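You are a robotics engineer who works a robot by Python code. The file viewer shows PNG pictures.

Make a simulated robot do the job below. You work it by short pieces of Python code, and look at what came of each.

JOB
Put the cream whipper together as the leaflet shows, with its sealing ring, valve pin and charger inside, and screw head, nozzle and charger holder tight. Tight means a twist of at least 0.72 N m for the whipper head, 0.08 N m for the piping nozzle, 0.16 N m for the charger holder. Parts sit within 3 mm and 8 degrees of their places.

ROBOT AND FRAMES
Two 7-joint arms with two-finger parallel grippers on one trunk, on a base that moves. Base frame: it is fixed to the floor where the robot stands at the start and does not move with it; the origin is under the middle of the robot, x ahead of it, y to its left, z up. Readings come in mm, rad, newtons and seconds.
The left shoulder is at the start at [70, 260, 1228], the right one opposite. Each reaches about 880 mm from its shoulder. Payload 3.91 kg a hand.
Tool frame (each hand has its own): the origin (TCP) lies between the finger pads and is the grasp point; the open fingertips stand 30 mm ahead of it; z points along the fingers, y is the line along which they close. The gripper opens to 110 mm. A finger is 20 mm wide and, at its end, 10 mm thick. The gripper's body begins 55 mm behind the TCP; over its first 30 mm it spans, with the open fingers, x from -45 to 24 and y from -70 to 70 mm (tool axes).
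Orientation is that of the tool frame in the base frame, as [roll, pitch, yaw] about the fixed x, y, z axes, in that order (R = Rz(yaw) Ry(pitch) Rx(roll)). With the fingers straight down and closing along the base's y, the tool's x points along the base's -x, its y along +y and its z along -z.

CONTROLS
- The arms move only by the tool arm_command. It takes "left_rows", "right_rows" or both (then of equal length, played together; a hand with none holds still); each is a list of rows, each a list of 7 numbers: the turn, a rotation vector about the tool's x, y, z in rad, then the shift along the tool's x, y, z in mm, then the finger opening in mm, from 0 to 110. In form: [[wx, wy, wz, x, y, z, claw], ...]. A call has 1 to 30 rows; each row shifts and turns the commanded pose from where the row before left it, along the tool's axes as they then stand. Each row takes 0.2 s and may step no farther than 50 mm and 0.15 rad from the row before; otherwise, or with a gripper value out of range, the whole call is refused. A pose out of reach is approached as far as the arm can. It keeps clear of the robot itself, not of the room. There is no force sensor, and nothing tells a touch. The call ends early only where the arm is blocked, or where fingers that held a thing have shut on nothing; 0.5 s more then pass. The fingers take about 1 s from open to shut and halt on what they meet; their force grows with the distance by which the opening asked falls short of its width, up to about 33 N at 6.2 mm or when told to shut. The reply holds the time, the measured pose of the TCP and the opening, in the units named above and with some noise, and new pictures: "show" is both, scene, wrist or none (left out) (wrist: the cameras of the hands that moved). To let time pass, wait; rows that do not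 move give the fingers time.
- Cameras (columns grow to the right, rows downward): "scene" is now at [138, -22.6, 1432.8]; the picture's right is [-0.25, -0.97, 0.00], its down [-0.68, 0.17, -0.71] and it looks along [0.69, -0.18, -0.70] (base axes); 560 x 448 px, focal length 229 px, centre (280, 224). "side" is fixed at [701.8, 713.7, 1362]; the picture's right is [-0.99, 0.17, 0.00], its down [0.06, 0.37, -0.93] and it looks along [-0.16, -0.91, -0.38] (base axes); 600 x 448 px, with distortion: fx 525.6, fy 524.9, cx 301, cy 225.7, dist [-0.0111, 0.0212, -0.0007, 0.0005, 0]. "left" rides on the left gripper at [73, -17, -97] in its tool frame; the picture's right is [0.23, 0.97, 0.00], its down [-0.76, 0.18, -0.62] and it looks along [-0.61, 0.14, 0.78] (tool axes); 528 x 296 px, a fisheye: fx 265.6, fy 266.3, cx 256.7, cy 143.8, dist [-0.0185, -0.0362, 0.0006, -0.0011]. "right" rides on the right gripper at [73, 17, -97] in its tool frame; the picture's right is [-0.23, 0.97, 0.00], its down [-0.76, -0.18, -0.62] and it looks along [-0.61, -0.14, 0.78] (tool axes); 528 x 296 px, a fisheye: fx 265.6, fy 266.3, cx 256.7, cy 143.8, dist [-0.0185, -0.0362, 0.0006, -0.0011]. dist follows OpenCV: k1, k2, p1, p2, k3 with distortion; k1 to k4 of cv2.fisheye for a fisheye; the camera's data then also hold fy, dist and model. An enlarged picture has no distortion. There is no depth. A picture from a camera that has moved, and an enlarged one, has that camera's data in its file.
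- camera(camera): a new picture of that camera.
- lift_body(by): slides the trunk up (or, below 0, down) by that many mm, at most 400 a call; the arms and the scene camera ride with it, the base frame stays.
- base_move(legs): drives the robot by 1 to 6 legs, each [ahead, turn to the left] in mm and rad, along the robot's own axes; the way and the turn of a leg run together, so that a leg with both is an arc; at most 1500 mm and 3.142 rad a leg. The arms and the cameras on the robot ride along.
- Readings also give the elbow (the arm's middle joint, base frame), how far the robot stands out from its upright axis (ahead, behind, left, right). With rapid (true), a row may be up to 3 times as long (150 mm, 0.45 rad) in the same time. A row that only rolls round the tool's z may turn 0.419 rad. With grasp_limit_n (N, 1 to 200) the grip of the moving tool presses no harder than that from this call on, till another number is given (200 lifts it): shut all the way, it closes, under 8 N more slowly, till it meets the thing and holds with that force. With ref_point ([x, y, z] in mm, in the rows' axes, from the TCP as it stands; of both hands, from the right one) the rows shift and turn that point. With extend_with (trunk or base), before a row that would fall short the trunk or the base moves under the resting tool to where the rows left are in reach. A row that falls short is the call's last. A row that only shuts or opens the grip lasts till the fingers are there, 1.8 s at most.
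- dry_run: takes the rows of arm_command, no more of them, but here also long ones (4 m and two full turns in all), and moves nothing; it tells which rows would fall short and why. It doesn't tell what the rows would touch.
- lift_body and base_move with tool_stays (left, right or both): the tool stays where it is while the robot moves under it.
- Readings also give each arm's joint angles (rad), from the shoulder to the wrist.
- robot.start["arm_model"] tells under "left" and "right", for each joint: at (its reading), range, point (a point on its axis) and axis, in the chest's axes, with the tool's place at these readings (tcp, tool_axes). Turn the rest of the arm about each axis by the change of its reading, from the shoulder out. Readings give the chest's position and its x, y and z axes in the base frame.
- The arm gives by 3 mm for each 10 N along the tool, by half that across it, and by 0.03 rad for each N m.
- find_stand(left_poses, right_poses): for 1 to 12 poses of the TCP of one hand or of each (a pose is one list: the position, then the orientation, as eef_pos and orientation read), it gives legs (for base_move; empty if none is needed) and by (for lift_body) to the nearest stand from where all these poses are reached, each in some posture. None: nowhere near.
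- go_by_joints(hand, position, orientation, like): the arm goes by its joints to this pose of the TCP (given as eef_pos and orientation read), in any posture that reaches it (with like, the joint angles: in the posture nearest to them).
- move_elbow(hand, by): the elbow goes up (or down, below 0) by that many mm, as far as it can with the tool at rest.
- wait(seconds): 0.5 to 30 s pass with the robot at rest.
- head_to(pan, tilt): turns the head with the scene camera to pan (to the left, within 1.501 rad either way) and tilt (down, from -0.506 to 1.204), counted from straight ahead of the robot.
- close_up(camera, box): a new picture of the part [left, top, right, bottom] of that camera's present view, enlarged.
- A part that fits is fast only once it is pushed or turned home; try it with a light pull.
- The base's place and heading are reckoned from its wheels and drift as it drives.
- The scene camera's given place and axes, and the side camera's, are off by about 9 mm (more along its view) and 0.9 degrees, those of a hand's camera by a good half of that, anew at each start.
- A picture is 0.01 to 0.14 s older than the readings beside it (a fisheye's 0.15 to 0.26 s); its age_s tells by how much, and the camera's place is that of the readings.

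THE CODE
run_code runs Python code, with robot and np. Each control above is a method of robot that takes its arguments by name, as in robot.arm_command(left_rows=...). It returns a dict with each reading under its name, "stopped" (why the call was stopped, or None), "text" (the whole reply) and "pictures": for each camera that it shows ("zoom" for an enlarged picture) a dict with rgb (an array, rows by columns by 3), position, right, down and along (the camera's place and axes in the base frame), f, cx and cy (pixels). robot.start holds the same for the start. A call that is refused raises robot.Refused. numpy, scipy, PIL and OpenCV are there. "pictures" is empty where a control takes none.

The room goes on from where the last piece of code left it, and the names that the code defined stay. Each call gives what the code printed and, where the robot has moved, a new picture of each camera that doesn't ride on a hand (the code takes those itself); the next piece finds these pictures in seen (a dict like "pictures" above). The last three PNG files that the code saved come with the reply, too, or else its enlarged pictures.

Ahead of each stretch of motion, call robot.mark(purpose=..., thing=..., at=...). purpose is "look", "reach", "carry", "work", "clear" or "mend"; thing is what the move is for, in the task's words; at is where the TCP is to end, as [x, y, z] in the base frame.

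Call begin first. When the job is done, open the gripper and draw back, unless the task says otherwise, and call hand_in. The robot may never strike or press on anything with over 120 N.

Request:
begin()

```text
The code runs in /workdir/runs/start0.
time: 0.0
left_eef_pos: [298.7, 104.4, 1216.4]
left_orientation: [-3.142, 0.0, 3.141]
left_gripper_width: 109.8
left_joint angles: [2.431, 0.353, -1.511, 2.354, -1.143, 0.798, -2.501]
left_elbow: [307.8, 362.3, 1503.1]
right_eef_pos: [343.0, -179.8, 1184.7]
right_orientation: [3.14, 0.003, -3.141]
right_gripper_width: 109.8
right_joint angles: [2.316, 0.545, -1.58, 2.396, -1.314, 0.702, -2.77]
right_elbow: [321.1, -428.5, 1456.9]
trunk travel left (down, up): [-738.0, 202.0]
robot x, y, heading: [0.5, 0.1, -0.001]
stands out: [397.0, 284.0, 430.0, 492.0]
chest position: [0.5, 0.3, 1226.9]
chest axes: [[1.0, 0.0, -0.0001], [0.0, 1.0, 0.0], [0.0001, 0.0, 1.0]]
head pan, tilt: [-0.251, 0.78]
at 0 s; pictures: scene, side
```

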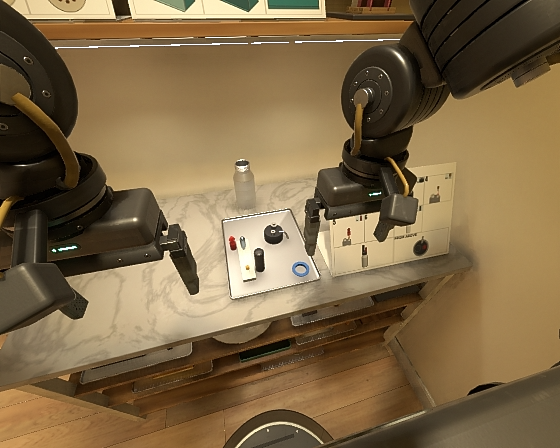

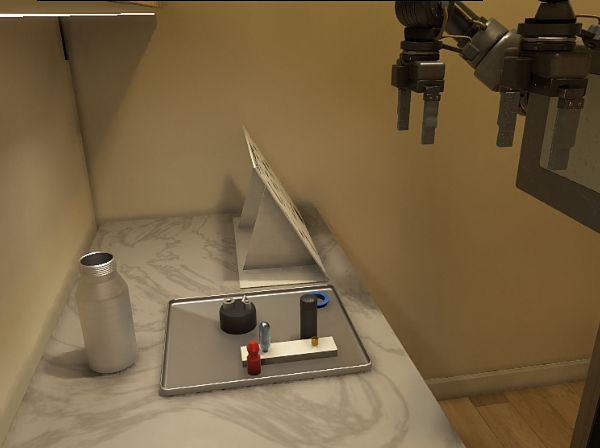

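```python
from PIL import Image
import cv2, json
def save(p,name,scale=1):
    im=Image.fromarray(np.asarray(p['rgb']).astype(np.uint8))
    if scale!=1: im=im.resize((int(im.width*scale),int(im.height*scale)),Image.LANCZOS)
    im.save(name)
print(robot.start.keys())
print(json.dumps(robot.start['arm_model'],default=lambda o:np.asarray(o).tolist()))
z1=robot.close_up(camera='scene',box=[320,150,470,285])['pictures']['zoom']; save(z1,'a.png')
z2=robot.close_up(camera='scene',box=[210,195,330,305])['pictures']['zoom']; save(z2,'b.png')
z3=robot.close_up(camera='side',box=[200,270,360,390])['pictures']['zoom']; save(z3,'c.png')
print({k:(v if k!='rgb' else v.shape) for k,v in z3.items()})
```

```text
dict_keys(['stopped', 'text', 'time', 'left_eef_pos', 'left_orientation', 'left_gripper_width', 'left_joint angles', 'left_elbow', 'right_eef_pos', 'right_orientation', 'right_gripper_width', 'right_joint angles', 'right_elbow', 'trunk travel left (down, up)', 'robot x, y, heading', 'stands out', 'chest position', 'chest axes', 'head pan, tilt', 'pictures', 'arm_model'])
{"left": {"at": [2.43055, 0.35221, -1.5118, 2.35427, -1.14249, 0.79709, -2.50175], "range": [[-1.15192, 2.96706], [-0.40143, 2.56563], [-2.56563, 2.56563], [0.03491, 2.51327], [-1.46608, 1.46608], [-2.00713, 2.00713], [-3.00197, 3.00197]], "point": [[69.8, 187.8, 0.1], [69.8, 260.2, 0.1], [139.4, 299.4, 80.8], [307.2, 361.7, 278.5], [253.9, 138.2, 233.4], [298.3, 105.1, 179.2], [298.3, 105.1, 124.2]], "axis": [[0.0, -1.0, 0.0], [-0.7578, 0.0, 0.6525], [-0.6124, -0.345, -0.7113], [0.7697, -0.0553, -0.636], [-0.561, 0.4168, -0.7152], [0.5968, 0.8024, -0.0005], [0.0004, 0.0003, 1.0]], "slides": [false, false, false, false, false, false, false], "tcp": [298.3, 105.0, -10.8], "tool_axes": [[-1.0, -0.0003, 0.0004],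 [-0.0003, 1.0, -0.0003], [-0.0004, -0.0003, -1.0]]}, "right": {"at": [2.31605, 0.54489, -1.5797, 2.39616, -1.31423, 0.7011, -2.76931], "range": [[-1.15192, 2.96706], [-0.40143, 2.56563], [-2.56563, 2.56563], [0.03491, 2.51327], [-1.46608, 1.46608], [-2.00713, 2.00713], [-3.00197, 3.00197]], "point": [[69.8, -187.7, 0.1], [69.8, -260.1, 0.1], [141.2, -318.9, 65.9], [319.6, -429.7, 230.3], [295.4, -198.1, 205.7], [342.1, -179.8, 146.6], [342.2, -179.7, 91.6]], "axis": [[0.0, -1.0, 0.0], [0.6783, 0.0, -0.7348], [0.6284, -0.5183, 0.5801], [-0.6749, 0.0076, 0.7379], [0.7105, 0.2768, 0.647], [-0.3641, 0.9314, 0.0013], [0.0018, 0.0021, -1.0]], "slides": [false, false, false, false, false, false, false], "tcp": [342.4, -179.4, -43.4], "tool_axes": [[-1.0, -0.0003, -0.0018], [-0.0003, 1.0, 0.0021], [0.0018, 0.0021, -1.0]]}}
{'position': array([ 701.8,  713.7, 1362. ]), 'right': array([-0.9857,  0.1685,  0.    ]), 'down': array([ 0.0637,  0.3727, -0.9257]), 'along': array([-0.156 , -0.9125, -0.3781]), 'f': 1948.9, 'cx': 378.0, 'cy': -164.7, 'age_s': 0.033, 'rgb': (447, 600, 3)}
at 0 s; pictures: a.png, b.png, c.png
```

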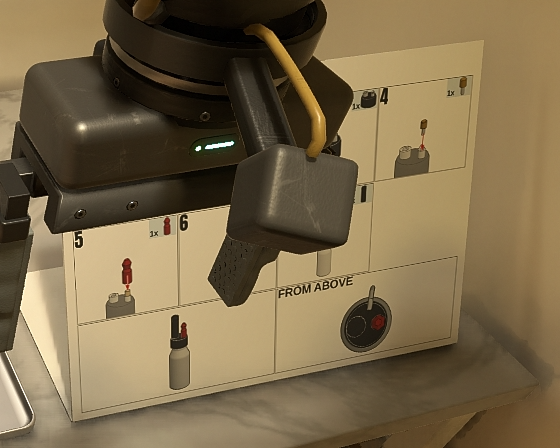

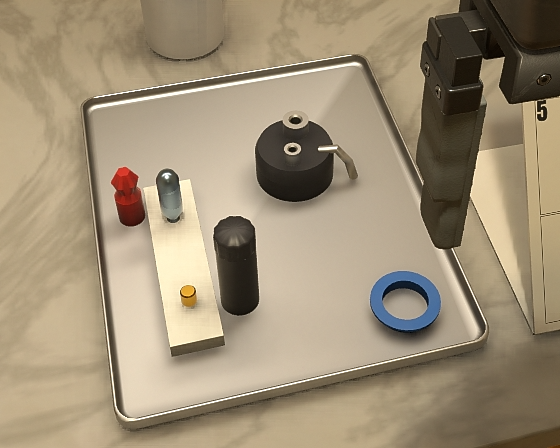

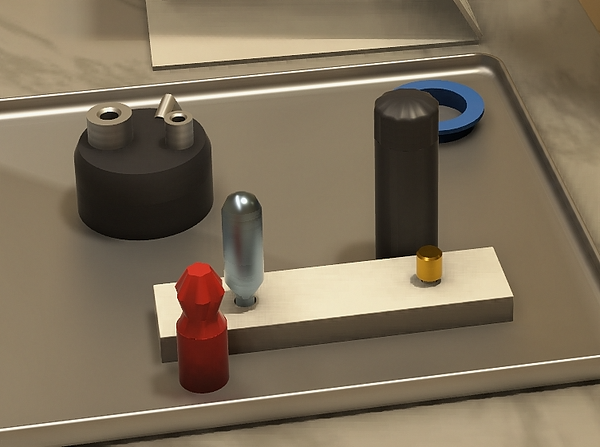

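```python
pr=robot.camera(camera='right')['pictures']['right']; save(pr,'a.png',2)
pl=robot.camera(camera='left')['pictures']['left']; save(pl,'b.png',2)
print({k:(v if k!='rgb' else v.shape) for k,v in pr.items()})
print({k:(v if k!='rgb' else v.shape) for k,v in pl.items()})
```

```text
{'position': array([ 269. , -161.5, 1281.7]), 'right': array([0.2268, 0.9739, 0.0015]), 'down': array([ 0.7612, -0.1782,  0.6235]), 'along': array([ 0.6075, -0.1403, -0.7818]), 'f': 265.6, 'cx': 256.7, 'cy': 143.8, 'fy': 266.3, 'dist': array([-0.0185, -0.0362,  0.0006, -0.0011]), 'model': 'fisheye', 'age_s': 0.212, 'rgb': (296, 528, 3)}
{'position': array([ 225.8,   87.3, 1315.2]), 'right': array([-2.275e-01,  9.738e-01,  3.000e-04]), 'down': array([0.7629, 0.178 , 0.6216]), 'along': array([ 0.6052,  0.1416, -0.7833]), 'f': 265.6, 'cx': 256.7, 'cy': 143.8, 'fy': 266.3, 'dist': array([-0.0185, -0.0362,  0.0006, -0.0011]), 'model': 'fisheye', 'age_s': 0.212, 'rgb': (296, 528, 3)}
at 0 s; pictures: a.png, b.png
```

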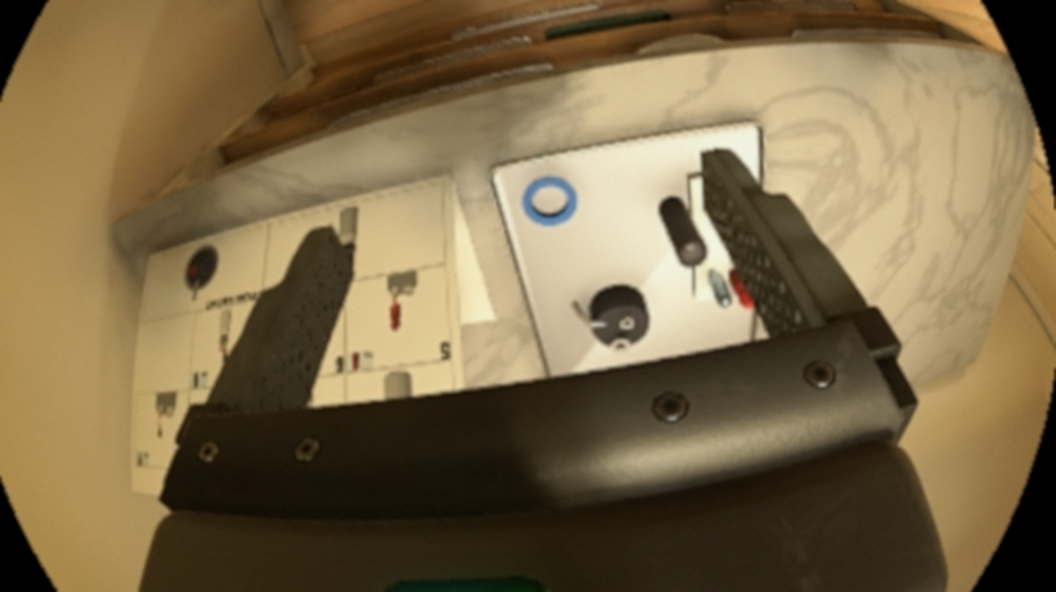

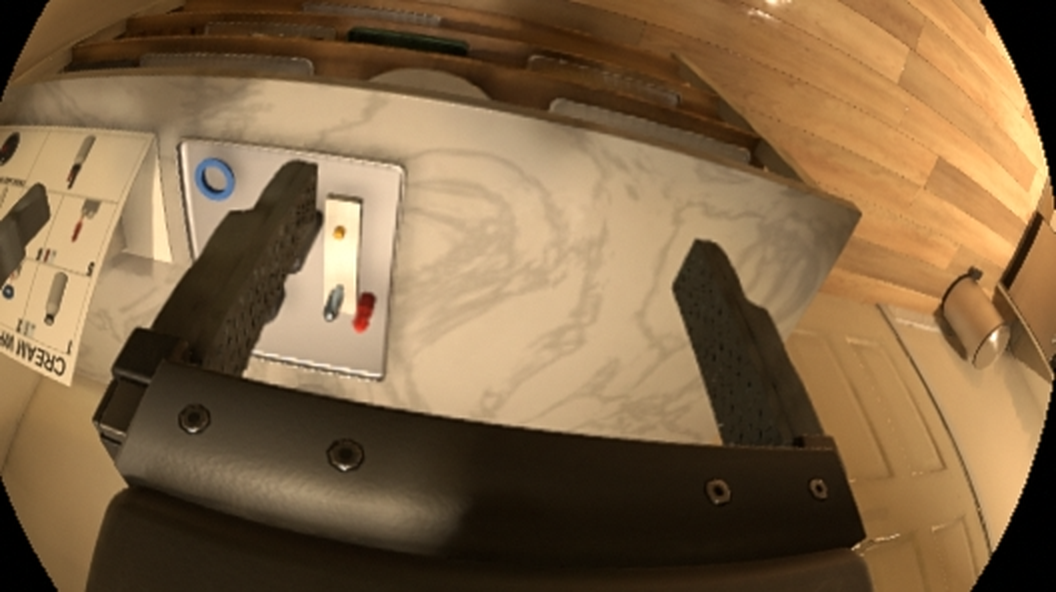

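```python
from scipy.spatial.transform import Rotation as Rot
np.set_printoptions(precision=3,suppress=True)
P={}
def zoom(cam,box,name=None,key=None,scale=1):
    z=robot.close_up(camera=cam,box=box)['pictures']['zoom']
    if name: save(z,name,scale)
    if key: P[key]=z
    return z
def ray(p,u,v):
    fx=p['f']; fy=p.get('fy',fx)
    if p.get('model')=='fisheye':
        K=np.array([[fx,0,p['cx']],[0,fy,p['cy']],[0,0,1.]])
        xy=cv2.fisheye.undistortPoints(np.array([[[u,v]]],float),K,np.asarray(p['dist'],float))[0,0]
    elif p.get('dist') is not None:
        K=np.array([[fx,0,p['cx']],[0,fy,p['cy']],[0,0,1.]])
        xy=cv2.undistortPoints(np.array([[[u,v]]],float),K,np.asarray(p['dist'],float))[0,0]
    else: xy=[(u-p['cx'])/fx,(v-p['cy'])/fy]
    d=np.asarray(p['right'])*xy[0]+np.asarray(p['down'])*xy[1]+np.asarray(p['along'])
    return np.asarray(p['position'],float),d/np.linalg.norm(d)
def proj(p,X):
    X=np.atleast_2d(X)-np.asarray(p['position'])
    c=np.stack([X@p['right'],X@p['down'],X@p['along']],1)
    fx=p['f']; fy=p.get('fy',fx)
    K=np.array([[fx,0,p['cx']],[0,fy,p['cy']],[0,0,1.]])
    if p.get('model')=='fisheye':
        return cv2.fisheye.projectPoints(c[None],np.zeros(3),np.zeros(3),K,np.asarray(p['dist'],float))[0][0]
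    elif p.get('dist') is not None:
        return cv2.projectPoints(c,np.zeros(3),np.zeros(3),K,np.asarray(p['dist'],float))[0][:,0]
    return np.stack([fx*c[:,0]/c[:,2]+p['cx'],fy*c[:,1]/c[:,2]+p['cy']],1)
def tri(*obs):
    A=np.zeros((3,3));b=np.zeros(3);rs=[]
    for p,u,v in obs:
        o,d=ray(p,u,v);M=np.eye(3)-np.outer(d,d);A+=M;b+=M@o;rs.append((o,M))
    X=np.linalg.solve(A,b)
    return X,[round(float(np.linalg.norm(M@(X-o))),1) for o,M in rs]
def onz(p,u,v,z):
    o,d=ray(p,u,v);return o+d*(z-o[2])/d[2]
P['sc_tray']=z2;P['si_parts']=z3;P['r0']=pr;P['l0']=pl
zoom('side',[40,240,200,385],'a.png','si_bottle',2)
zoom('scene',[205,150,285,214],'b.png','sc_bottle',2)
zoom('side',[60,240,140,300],'c.png','si_neck',2)
```

```text
at 0 s; pictures: a.png, b.png, c.png
```

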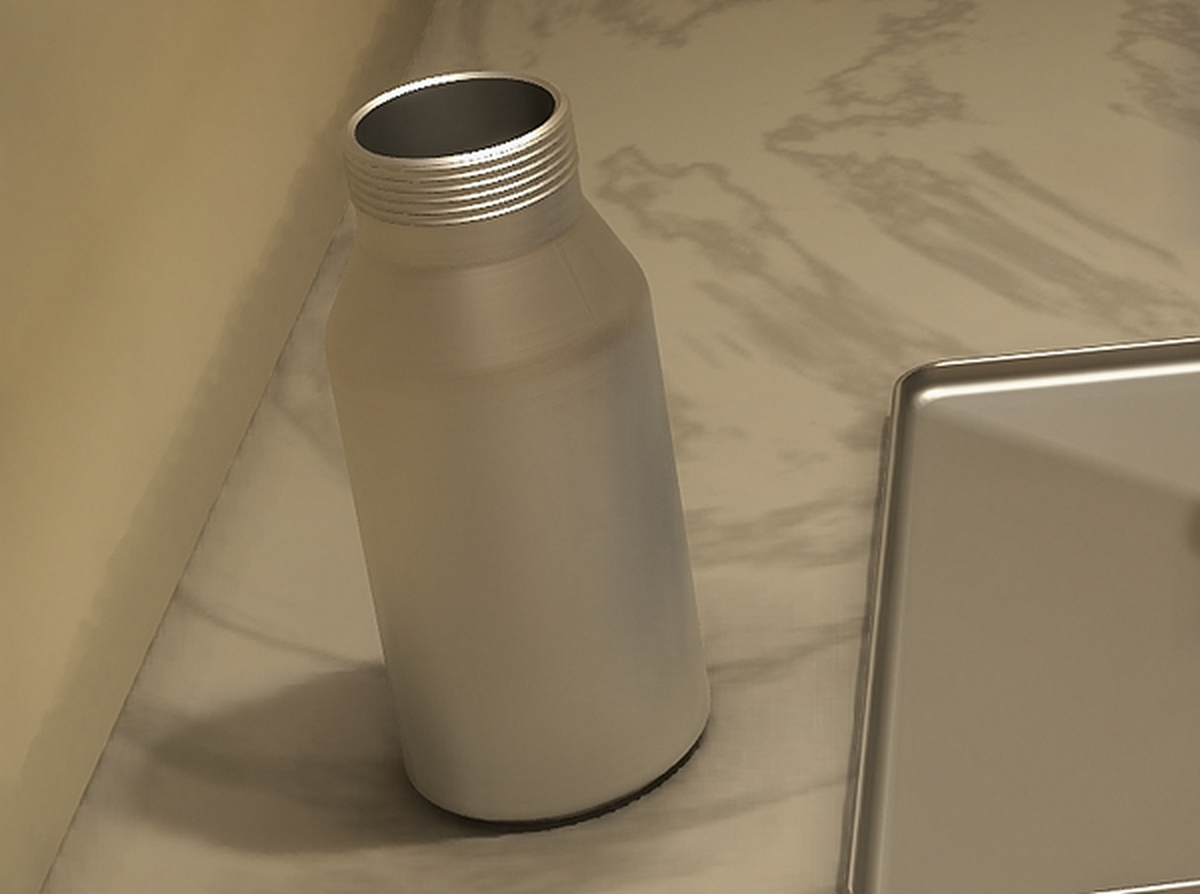

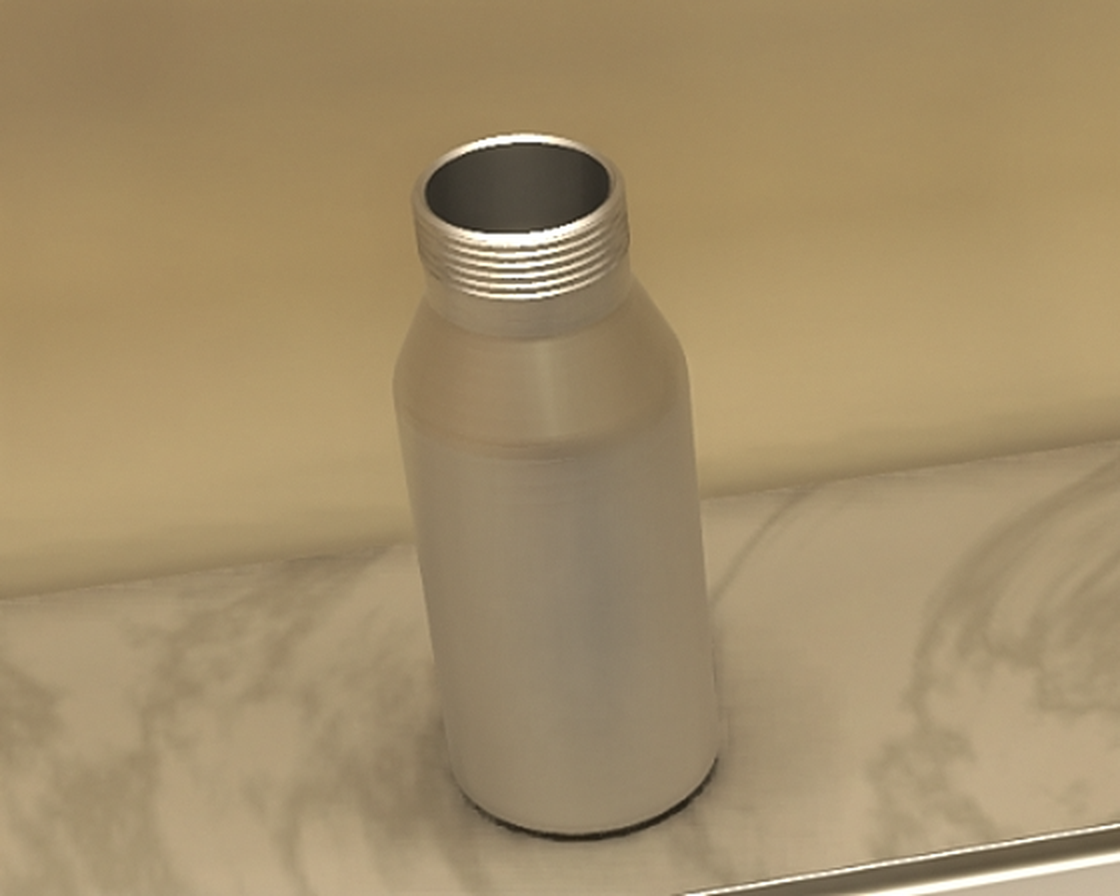

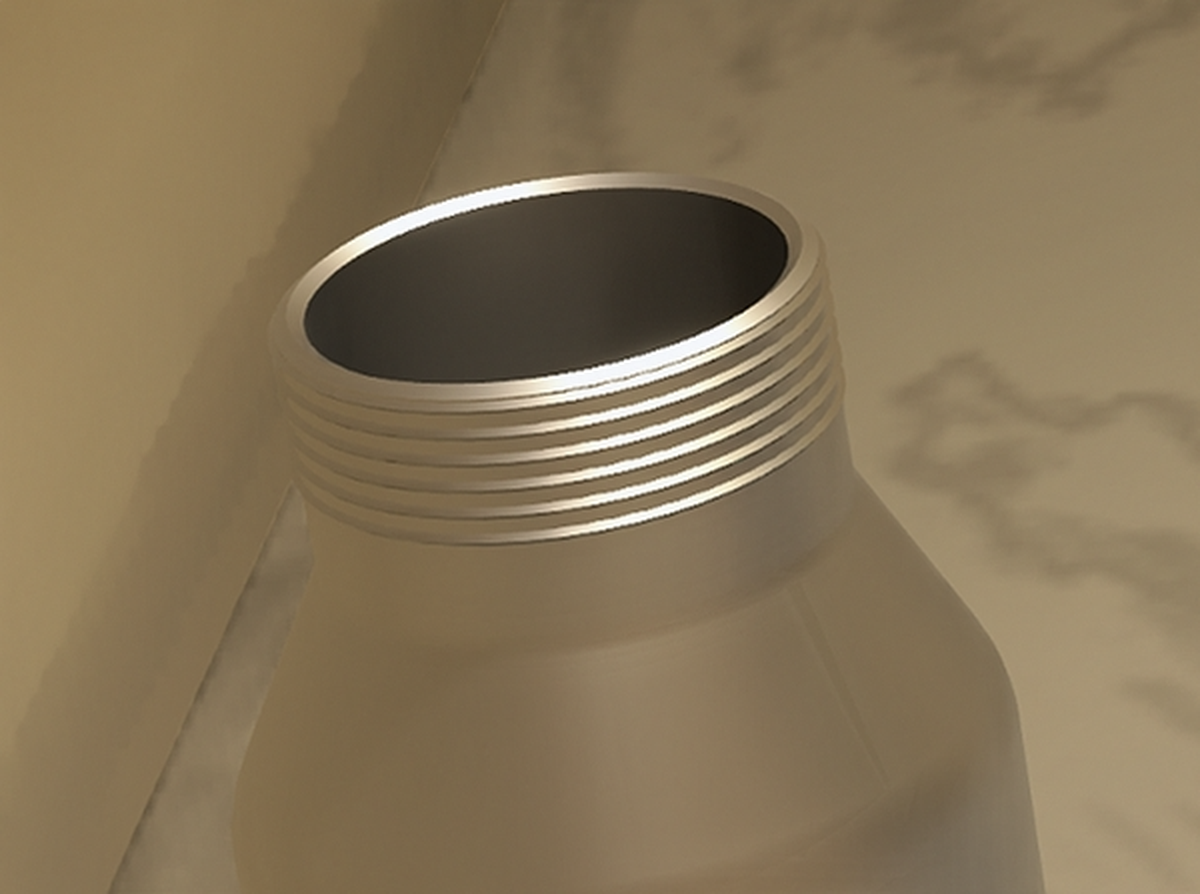

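```python
print('bottle top',tri((P['si_neck'],546/2,285/2),(P['sc_bottle'],518/2,188/2)))
sc,si=P['sc_tray'],P['si_parts']
for n,a,b in [('big port',(295,120),(109,115)),('small port',(292,149),(178,117)),('pin top',(188,290),(429,251)),('noz top',(124,170),(199,268)),('holder top',(234,228),(406,97)),('ring top',(405,299),(437,104)),('charger top',(167,172),(241,194)),('rack c1',(171,347),(514,295)),('rack c2',(224,337),(493,248))]:
    print(n,tri((sc,*a),(si,*b)))
zoom('side',[205,280,285,340],'a.png','si_head',2)
zoom('side',[275,280,355,360],'b.png','si_holder',2)
zoom('side',[220,315,300,380],'c.png','si_noz',2)
```

```text
bottle top (array([ 894.419,  -73.926, 1002.952]), [1.9, 1.9])
big port (array([ 692.326, -141.795,  868.057]), [1.6, 1.6])
small port (array([ 658.669, -131.362,  869.391]), [1.4, 1.4])
pin top (array([553.496, -26.095, 850.121]), [2.3, 2.3])
noz top (array([660.959,   6.654, 876.577]), [3.1, 3.1])
holder top (array([556.768, -65.715, 908.287]), [1.9, 1.9])
ring top (array([ 517.247, -186.014,  832.121]), [2.0, 2.0])
charger top (array([638.662, -26.571, 889.775]), [2.5, 2.5])
rack c1 (array([517.84 ,  -6.683, 835.266]), [2.3, 2.3])
rack c2 (array([518.067, -46.026, 833.777]), [1.6, 1.6])
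at 0 s; pictures: a.png, b.png, c.png
```

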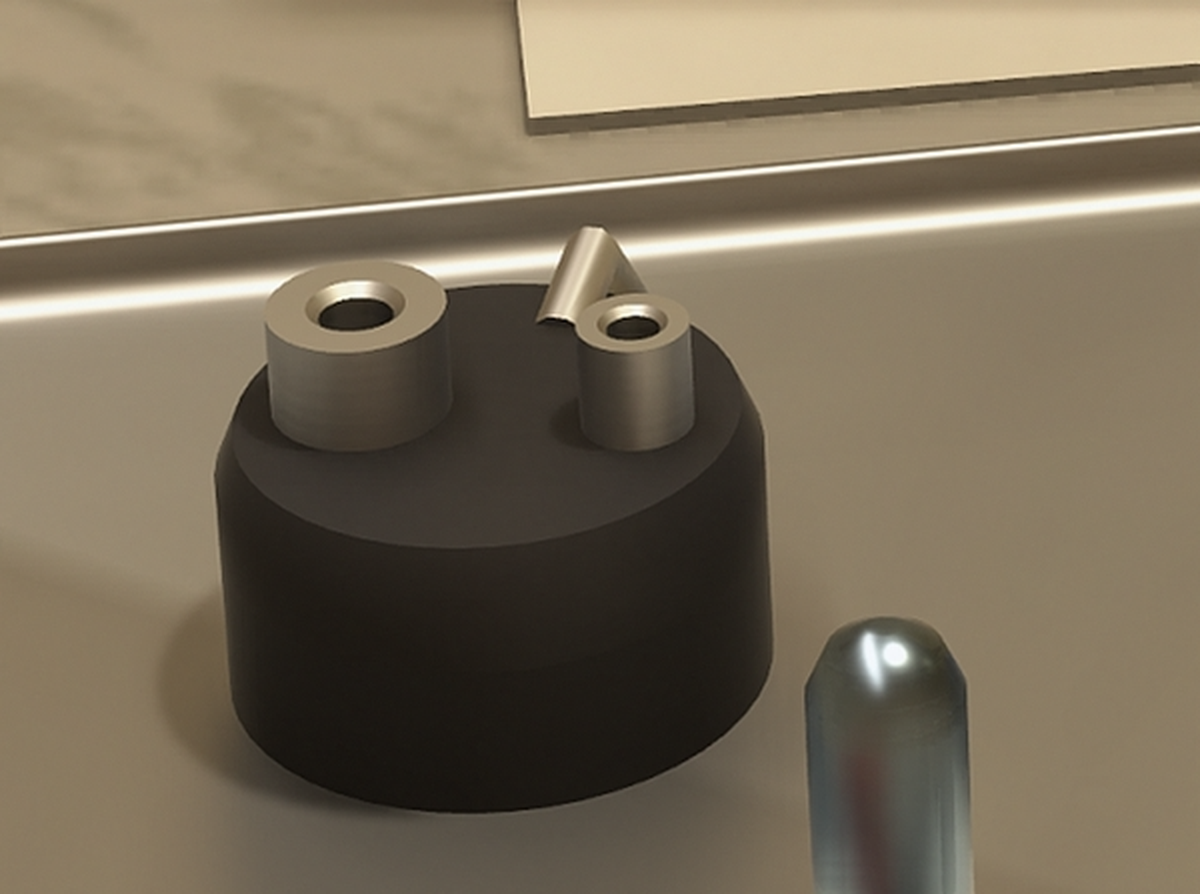

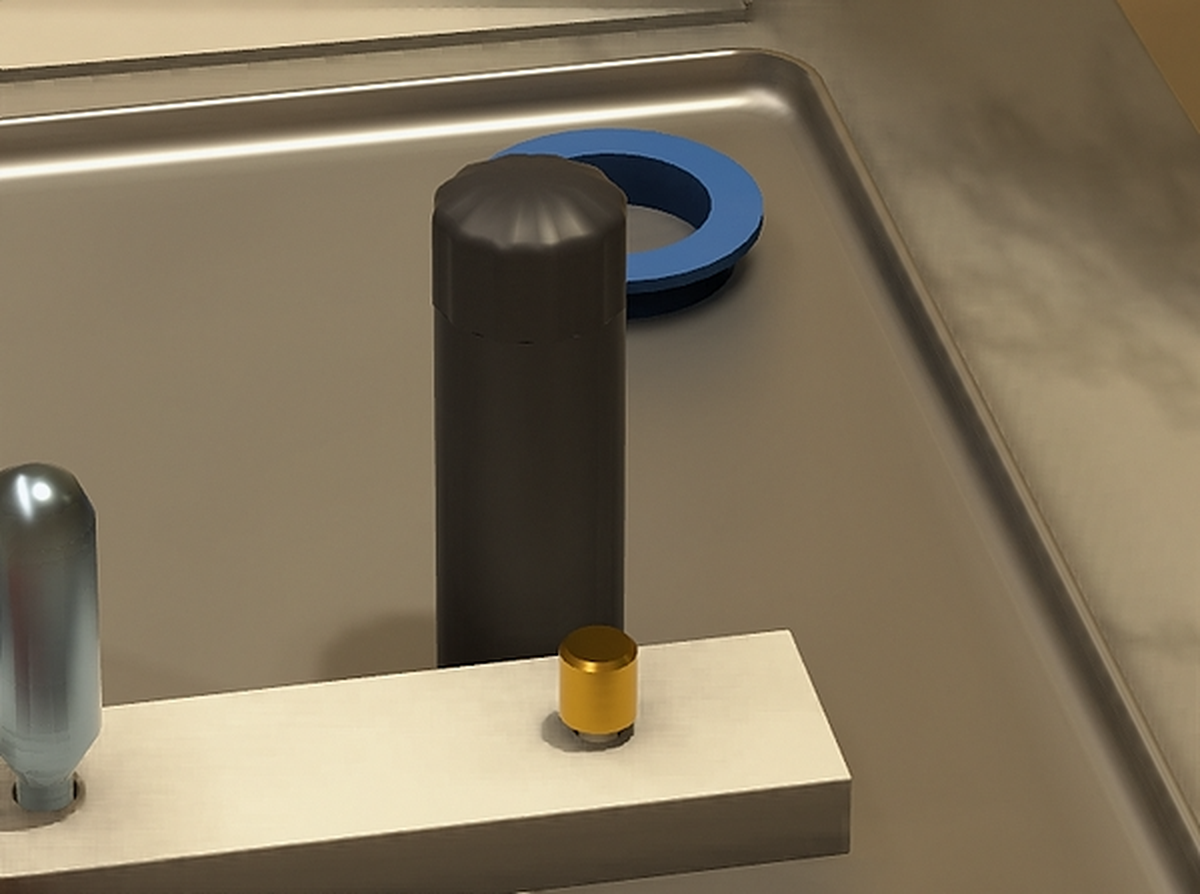

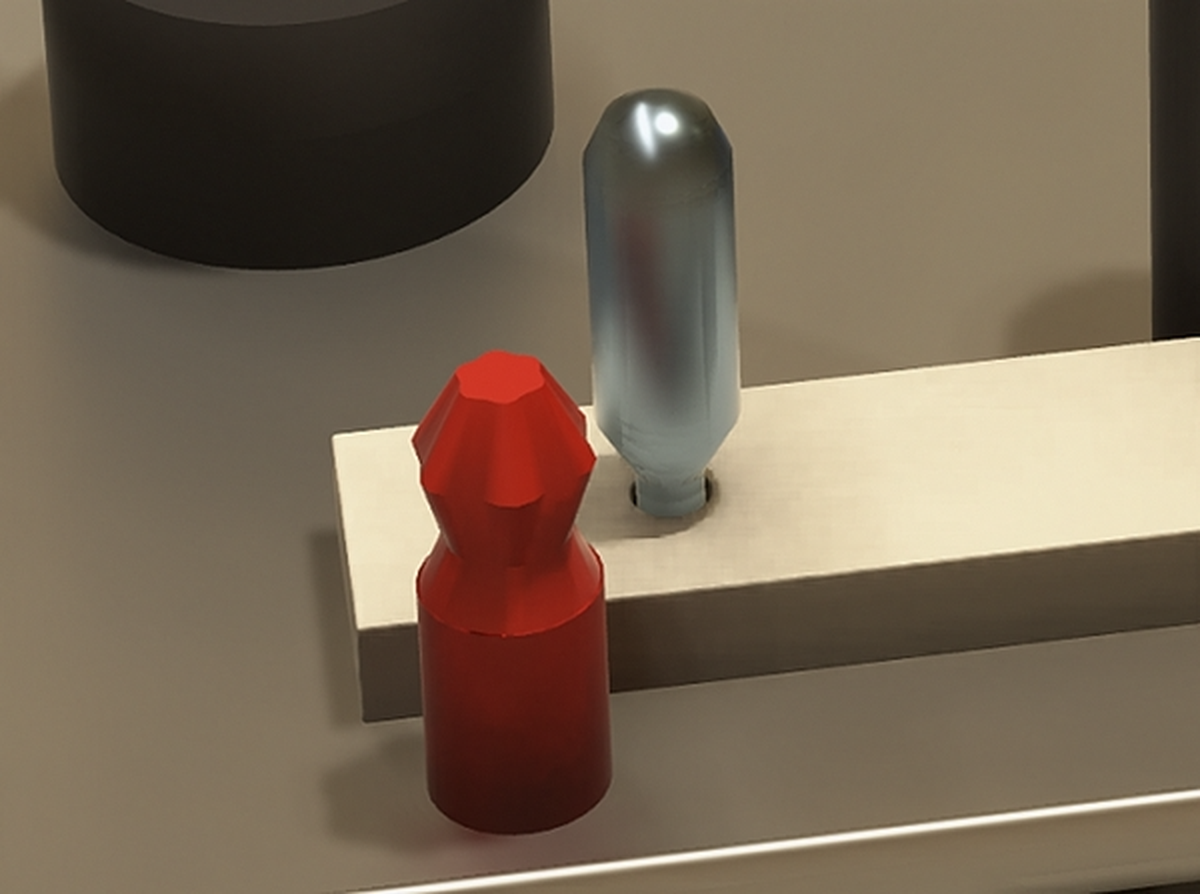

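```python
zoom('scene',[255,215,315,285],'a.png','sc_headring',2)
zoom('scene',[220,228,280,286],'b.png','sc_rack',2)
z=zoom('left',[0,55,110,200],None,'l_leaf')
Image.fromarray(z['rgb'].astype(np.uint8)).rotate(180).resize((1056,592),Image.LANCZOS).save('c.png')
```

```text
at 0 s; pictures: a.png, b.png, c.png
```

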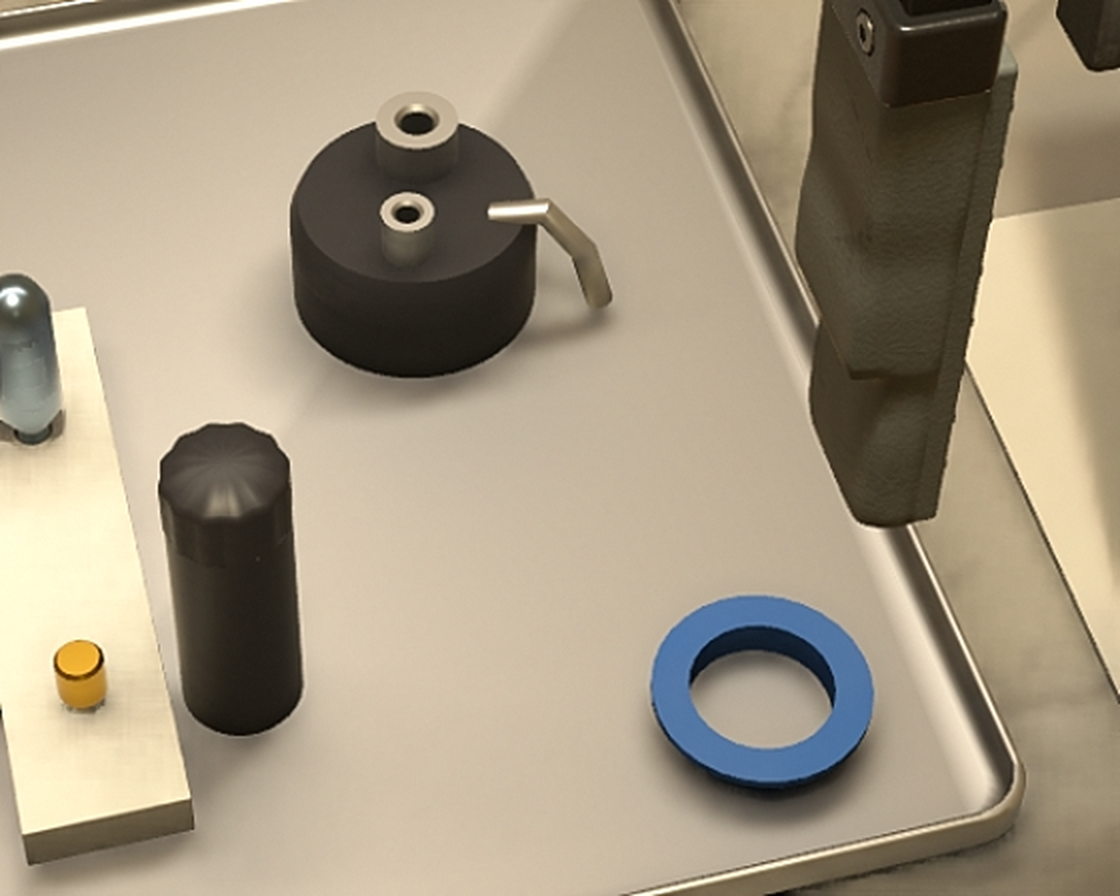

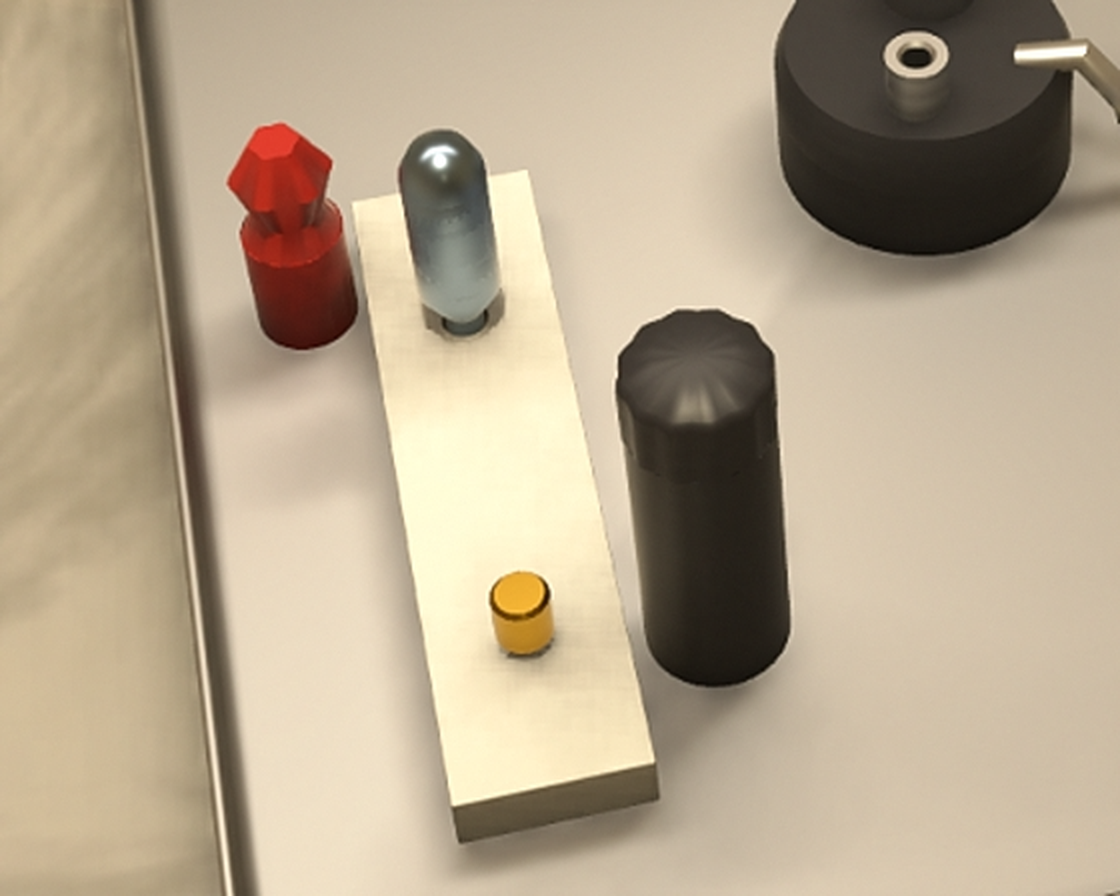

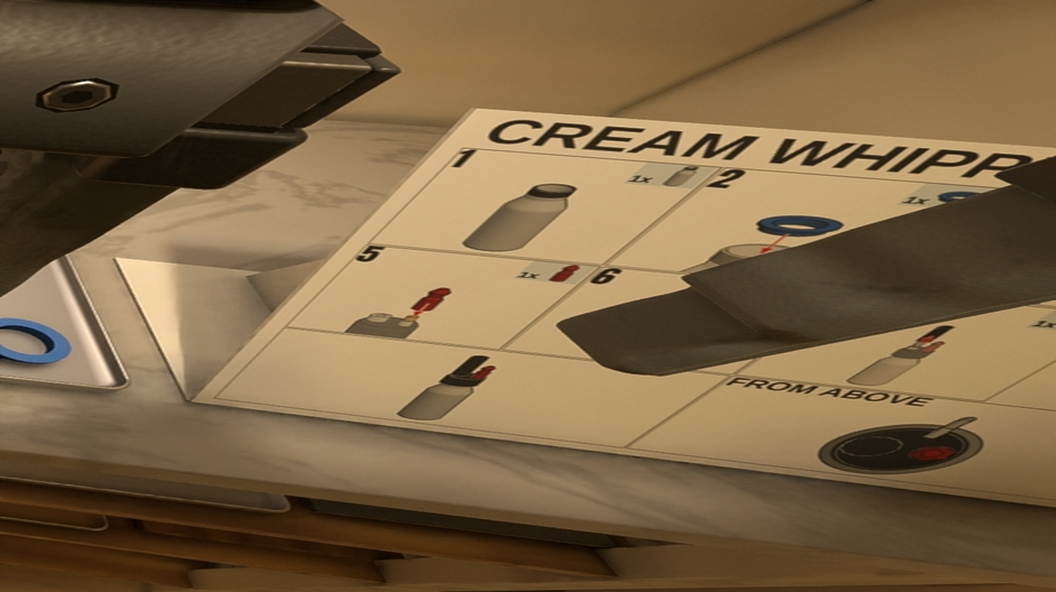

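```python
print(z['rgb'].shape,{k:v for k,v in z.items() if k!='rgb'})
z=zoom('left',[0,125,40,165],None,'l_leaf2')
Image.fromarray(z['rgb'].astype(np.uint8)).rotate(180).resize((1056,592),Image.LANCZOS).save('a.png')
z=zoom('right',[55,90,155,250],None,'r_leaf1')
Image.fromarray(z['rgb'].astype(np.uint8)).rotate(180).resize((1056,592),Image.LANCZOS).save('b.png')
z=zoom('right',[140,90,240,210],None,'r_leaf2')
Image.fromarray(z['rgb'].astype(np.uint8)).rotate(180).resize((1056,592),Image.LANCZOS).save('c.png')
```

```text
(528, 528, 3) {'position': array([ 225.8,   87.3, 1315.2]), 'right': array([-0.228,  0.974,  0.   ]), 'down': array([0.763, 0.178, 0.622]), 'along': array([ 0.605,  0.142, -0.783]), 'f': 411.9, 'cx': 785.0, 'cy': 320.8, 'age_s': 0.212}
at 0 s; pictures: a.png, b.png, c.png
```

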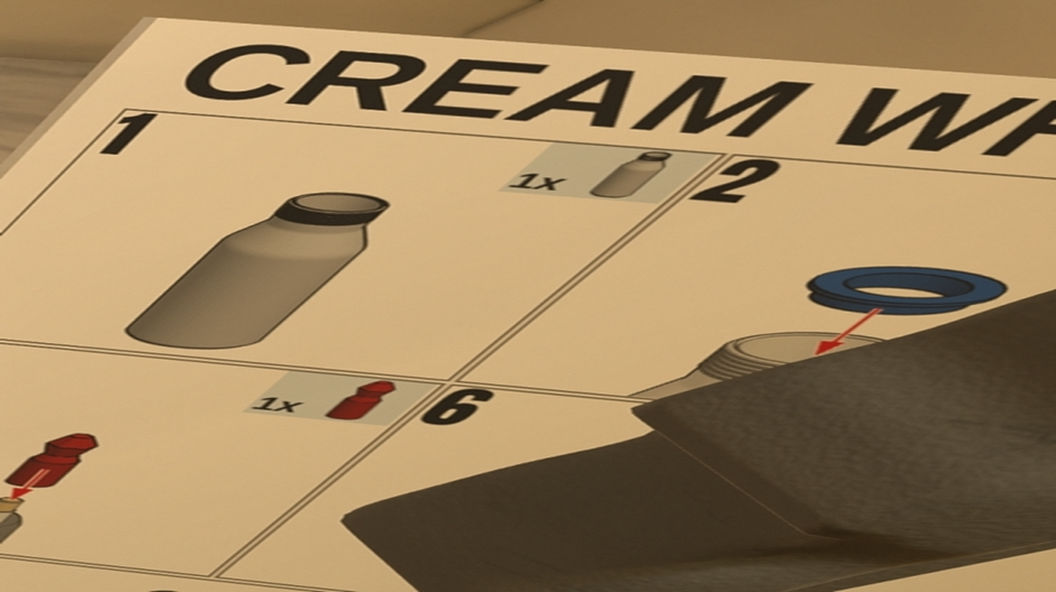

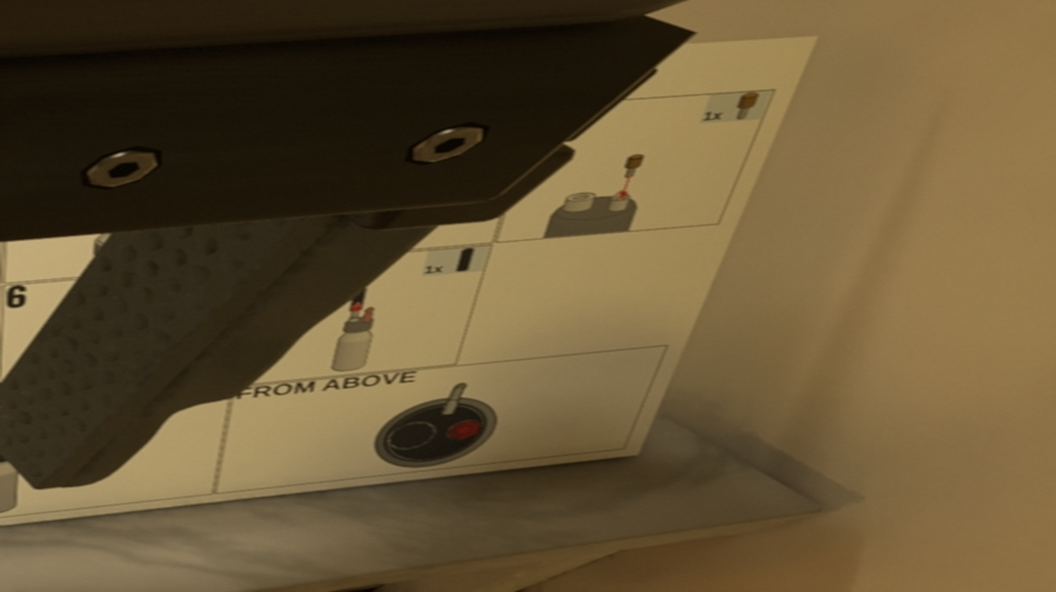

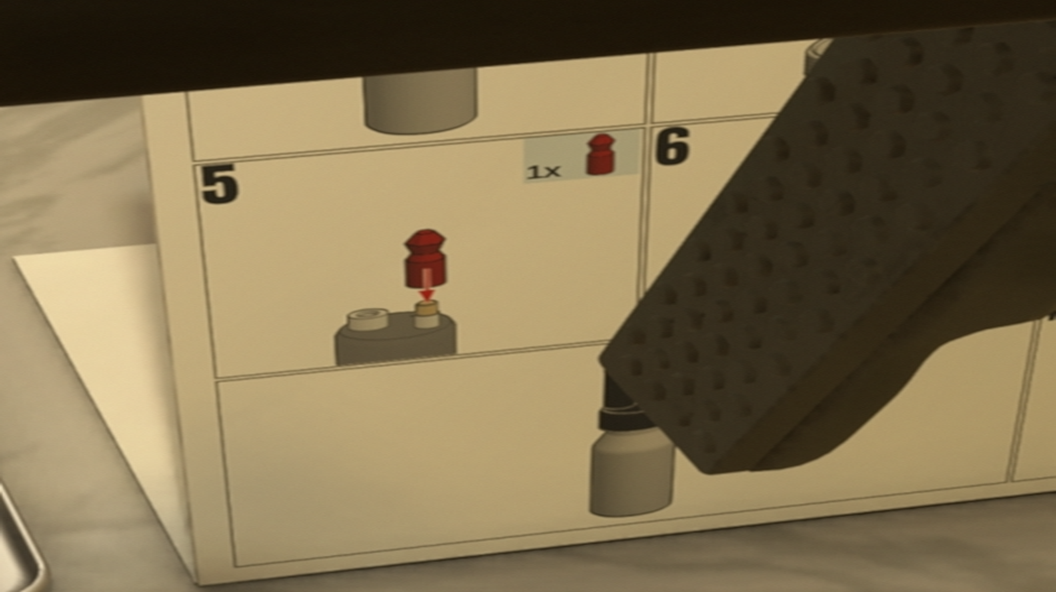

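```python
S0=robot.start['pictures']['scene']; D0=robot.start['pictures']['side']
save(S0,'a.png',2); save(D0,'b.png',2)
for uv in [(0,388),(250,322),(470,264)]: print('edge sc',onz(S0,*uv,818))
for uv in [(465,447),(310,203),(97,222),(5,447)]: print('edge si',onz(D0,*uv,818))
for uv in [(221,219),(290,208),(320,279),(231,299)]: print('tray',onz(S0,*uv,828))
for uv in [(168,299),(333,285),(372,366),(161,391)]: print('tray si',onz(D0,*uv,828))
print('leaf top right',tri((S0,456,162),(D0,244,126)))
print('leaf bottom left',tri((S0,333,276),(D0,329,281)))
print('led',onz(S0,280,42,1357),onz(S0,100,46,1357))
for zz in (200,300,400):print('base',onz(S0,280,410,zz))
AM=robot.start['arm_model']
def fk(hand,q,chest=np.array([0.5,0.3,1226.9]),pts=False):
    m=AM[hand];R=np.eye(3);t=np.zeros(3);PP=[]
    for i in range(7):
        a=np.array(m['axis'][i]);a=a/np.linalg.norm(a);p=np.array(m['point'][i])
        PP.append(R@p+t+chest)
        Ri=Rot.from_rotvec(a*(q[i]-m['at'][i])).as_matrix()
        t=R@(p-Ri@p)+t;R=R@Ri
    X=R@np.array(m['tcp'])+t+chest;RR=R@np.array(m['tool_axes']).T
    return (X,RR,np.array(PP)) if pts else (X,RR)
def sideR(yaw,pitch):
    z=np.array([np.cos(yaw)*np.cos(pitch),np.sin(yaw)*np.cos(pitch),-np.sin(pitch)])
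    x=np.array([np.cos(yaw)*np.sin(pitch),np.sin(yaw)*np.sin(pitch),np.cos(pitch)])
    return np.stack([x,np.cross(z,x),z],1)
def downR(yaw): # yaw 0: tool x=-X, y=+Y
    return Rot.from_euler('z',yaw).as_matrix()@np.diag([-1.,1,-1])
def eul(R): return Rot.from_matrix(R).as_euler('xyz')
for yaw in (-20,-30,-45):
  for pit in (10,20):
    R=sideR(np.radians(yaw),np.radians(pit))
    r=robot.find_stand(left_poses=[[890,-70,905,*eul(R)],[610,130,905,*eul(sideR(np.radians(-50),np.radians(pit)))]],right_poses=[[517,-186,855,*eul(downR(0))],[661,7,860,*eul(downR(0))],[615,125,1030,*eul(downR(0))],[615,125,1200,*eul(downR(0))]])
    print(yaw,pit,r['text'])
```

```text
edge sc [394.02  552.158 818.   ]
edge sc [400.127  -7.338 818.   ]
edge sc [ 407.748 -728.978  818.   ]
edge si [392.724 216.979 818.   ]
edge si [ 419.187 -775.924  818.   ]
edge si [1033.783 -721.608  818.   ]
edge si [1003.814  112.546  818.   ]
tray [813.328  38.137 828.   ]
tray [ 809.517 -236.857  828.   ]
tray [ 471.18  -233.089  828.   ]
tray [473.124  34.164 828.   ]
tray si [ 809.828 -236.364  828.   ]
tray si [ 470.795 -237.791  828.   ]
tray si [469.548  39.665 828.   ]
tray si [803.188  44.646 828.   ]
leaf top right (array([ 615.283, -701.012, 1075.976]), [0.4, 0.4])
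leaf bottom left (array([ 472.889, -276.917,  819.32 ]), [3.1, 3.1])
led [ 816.524 -196.876 1357.   ] [ 853.212  204.492 1357.   ]
base [267.989 -56.006 200.   ]
base [257.444 -53.297 300.   ]
base [246.9   -50.587 400.   ]
-20 10 legs: None
by: None
-20 20 legs: None
by: None
-30 10 legs: None
by: None
-30 20 legs: None
by: None
-45 10 legs: None
by: None
-45 20 legs: None
by: None
at 0 s; pictures: scene, side, a.png, b.png
```

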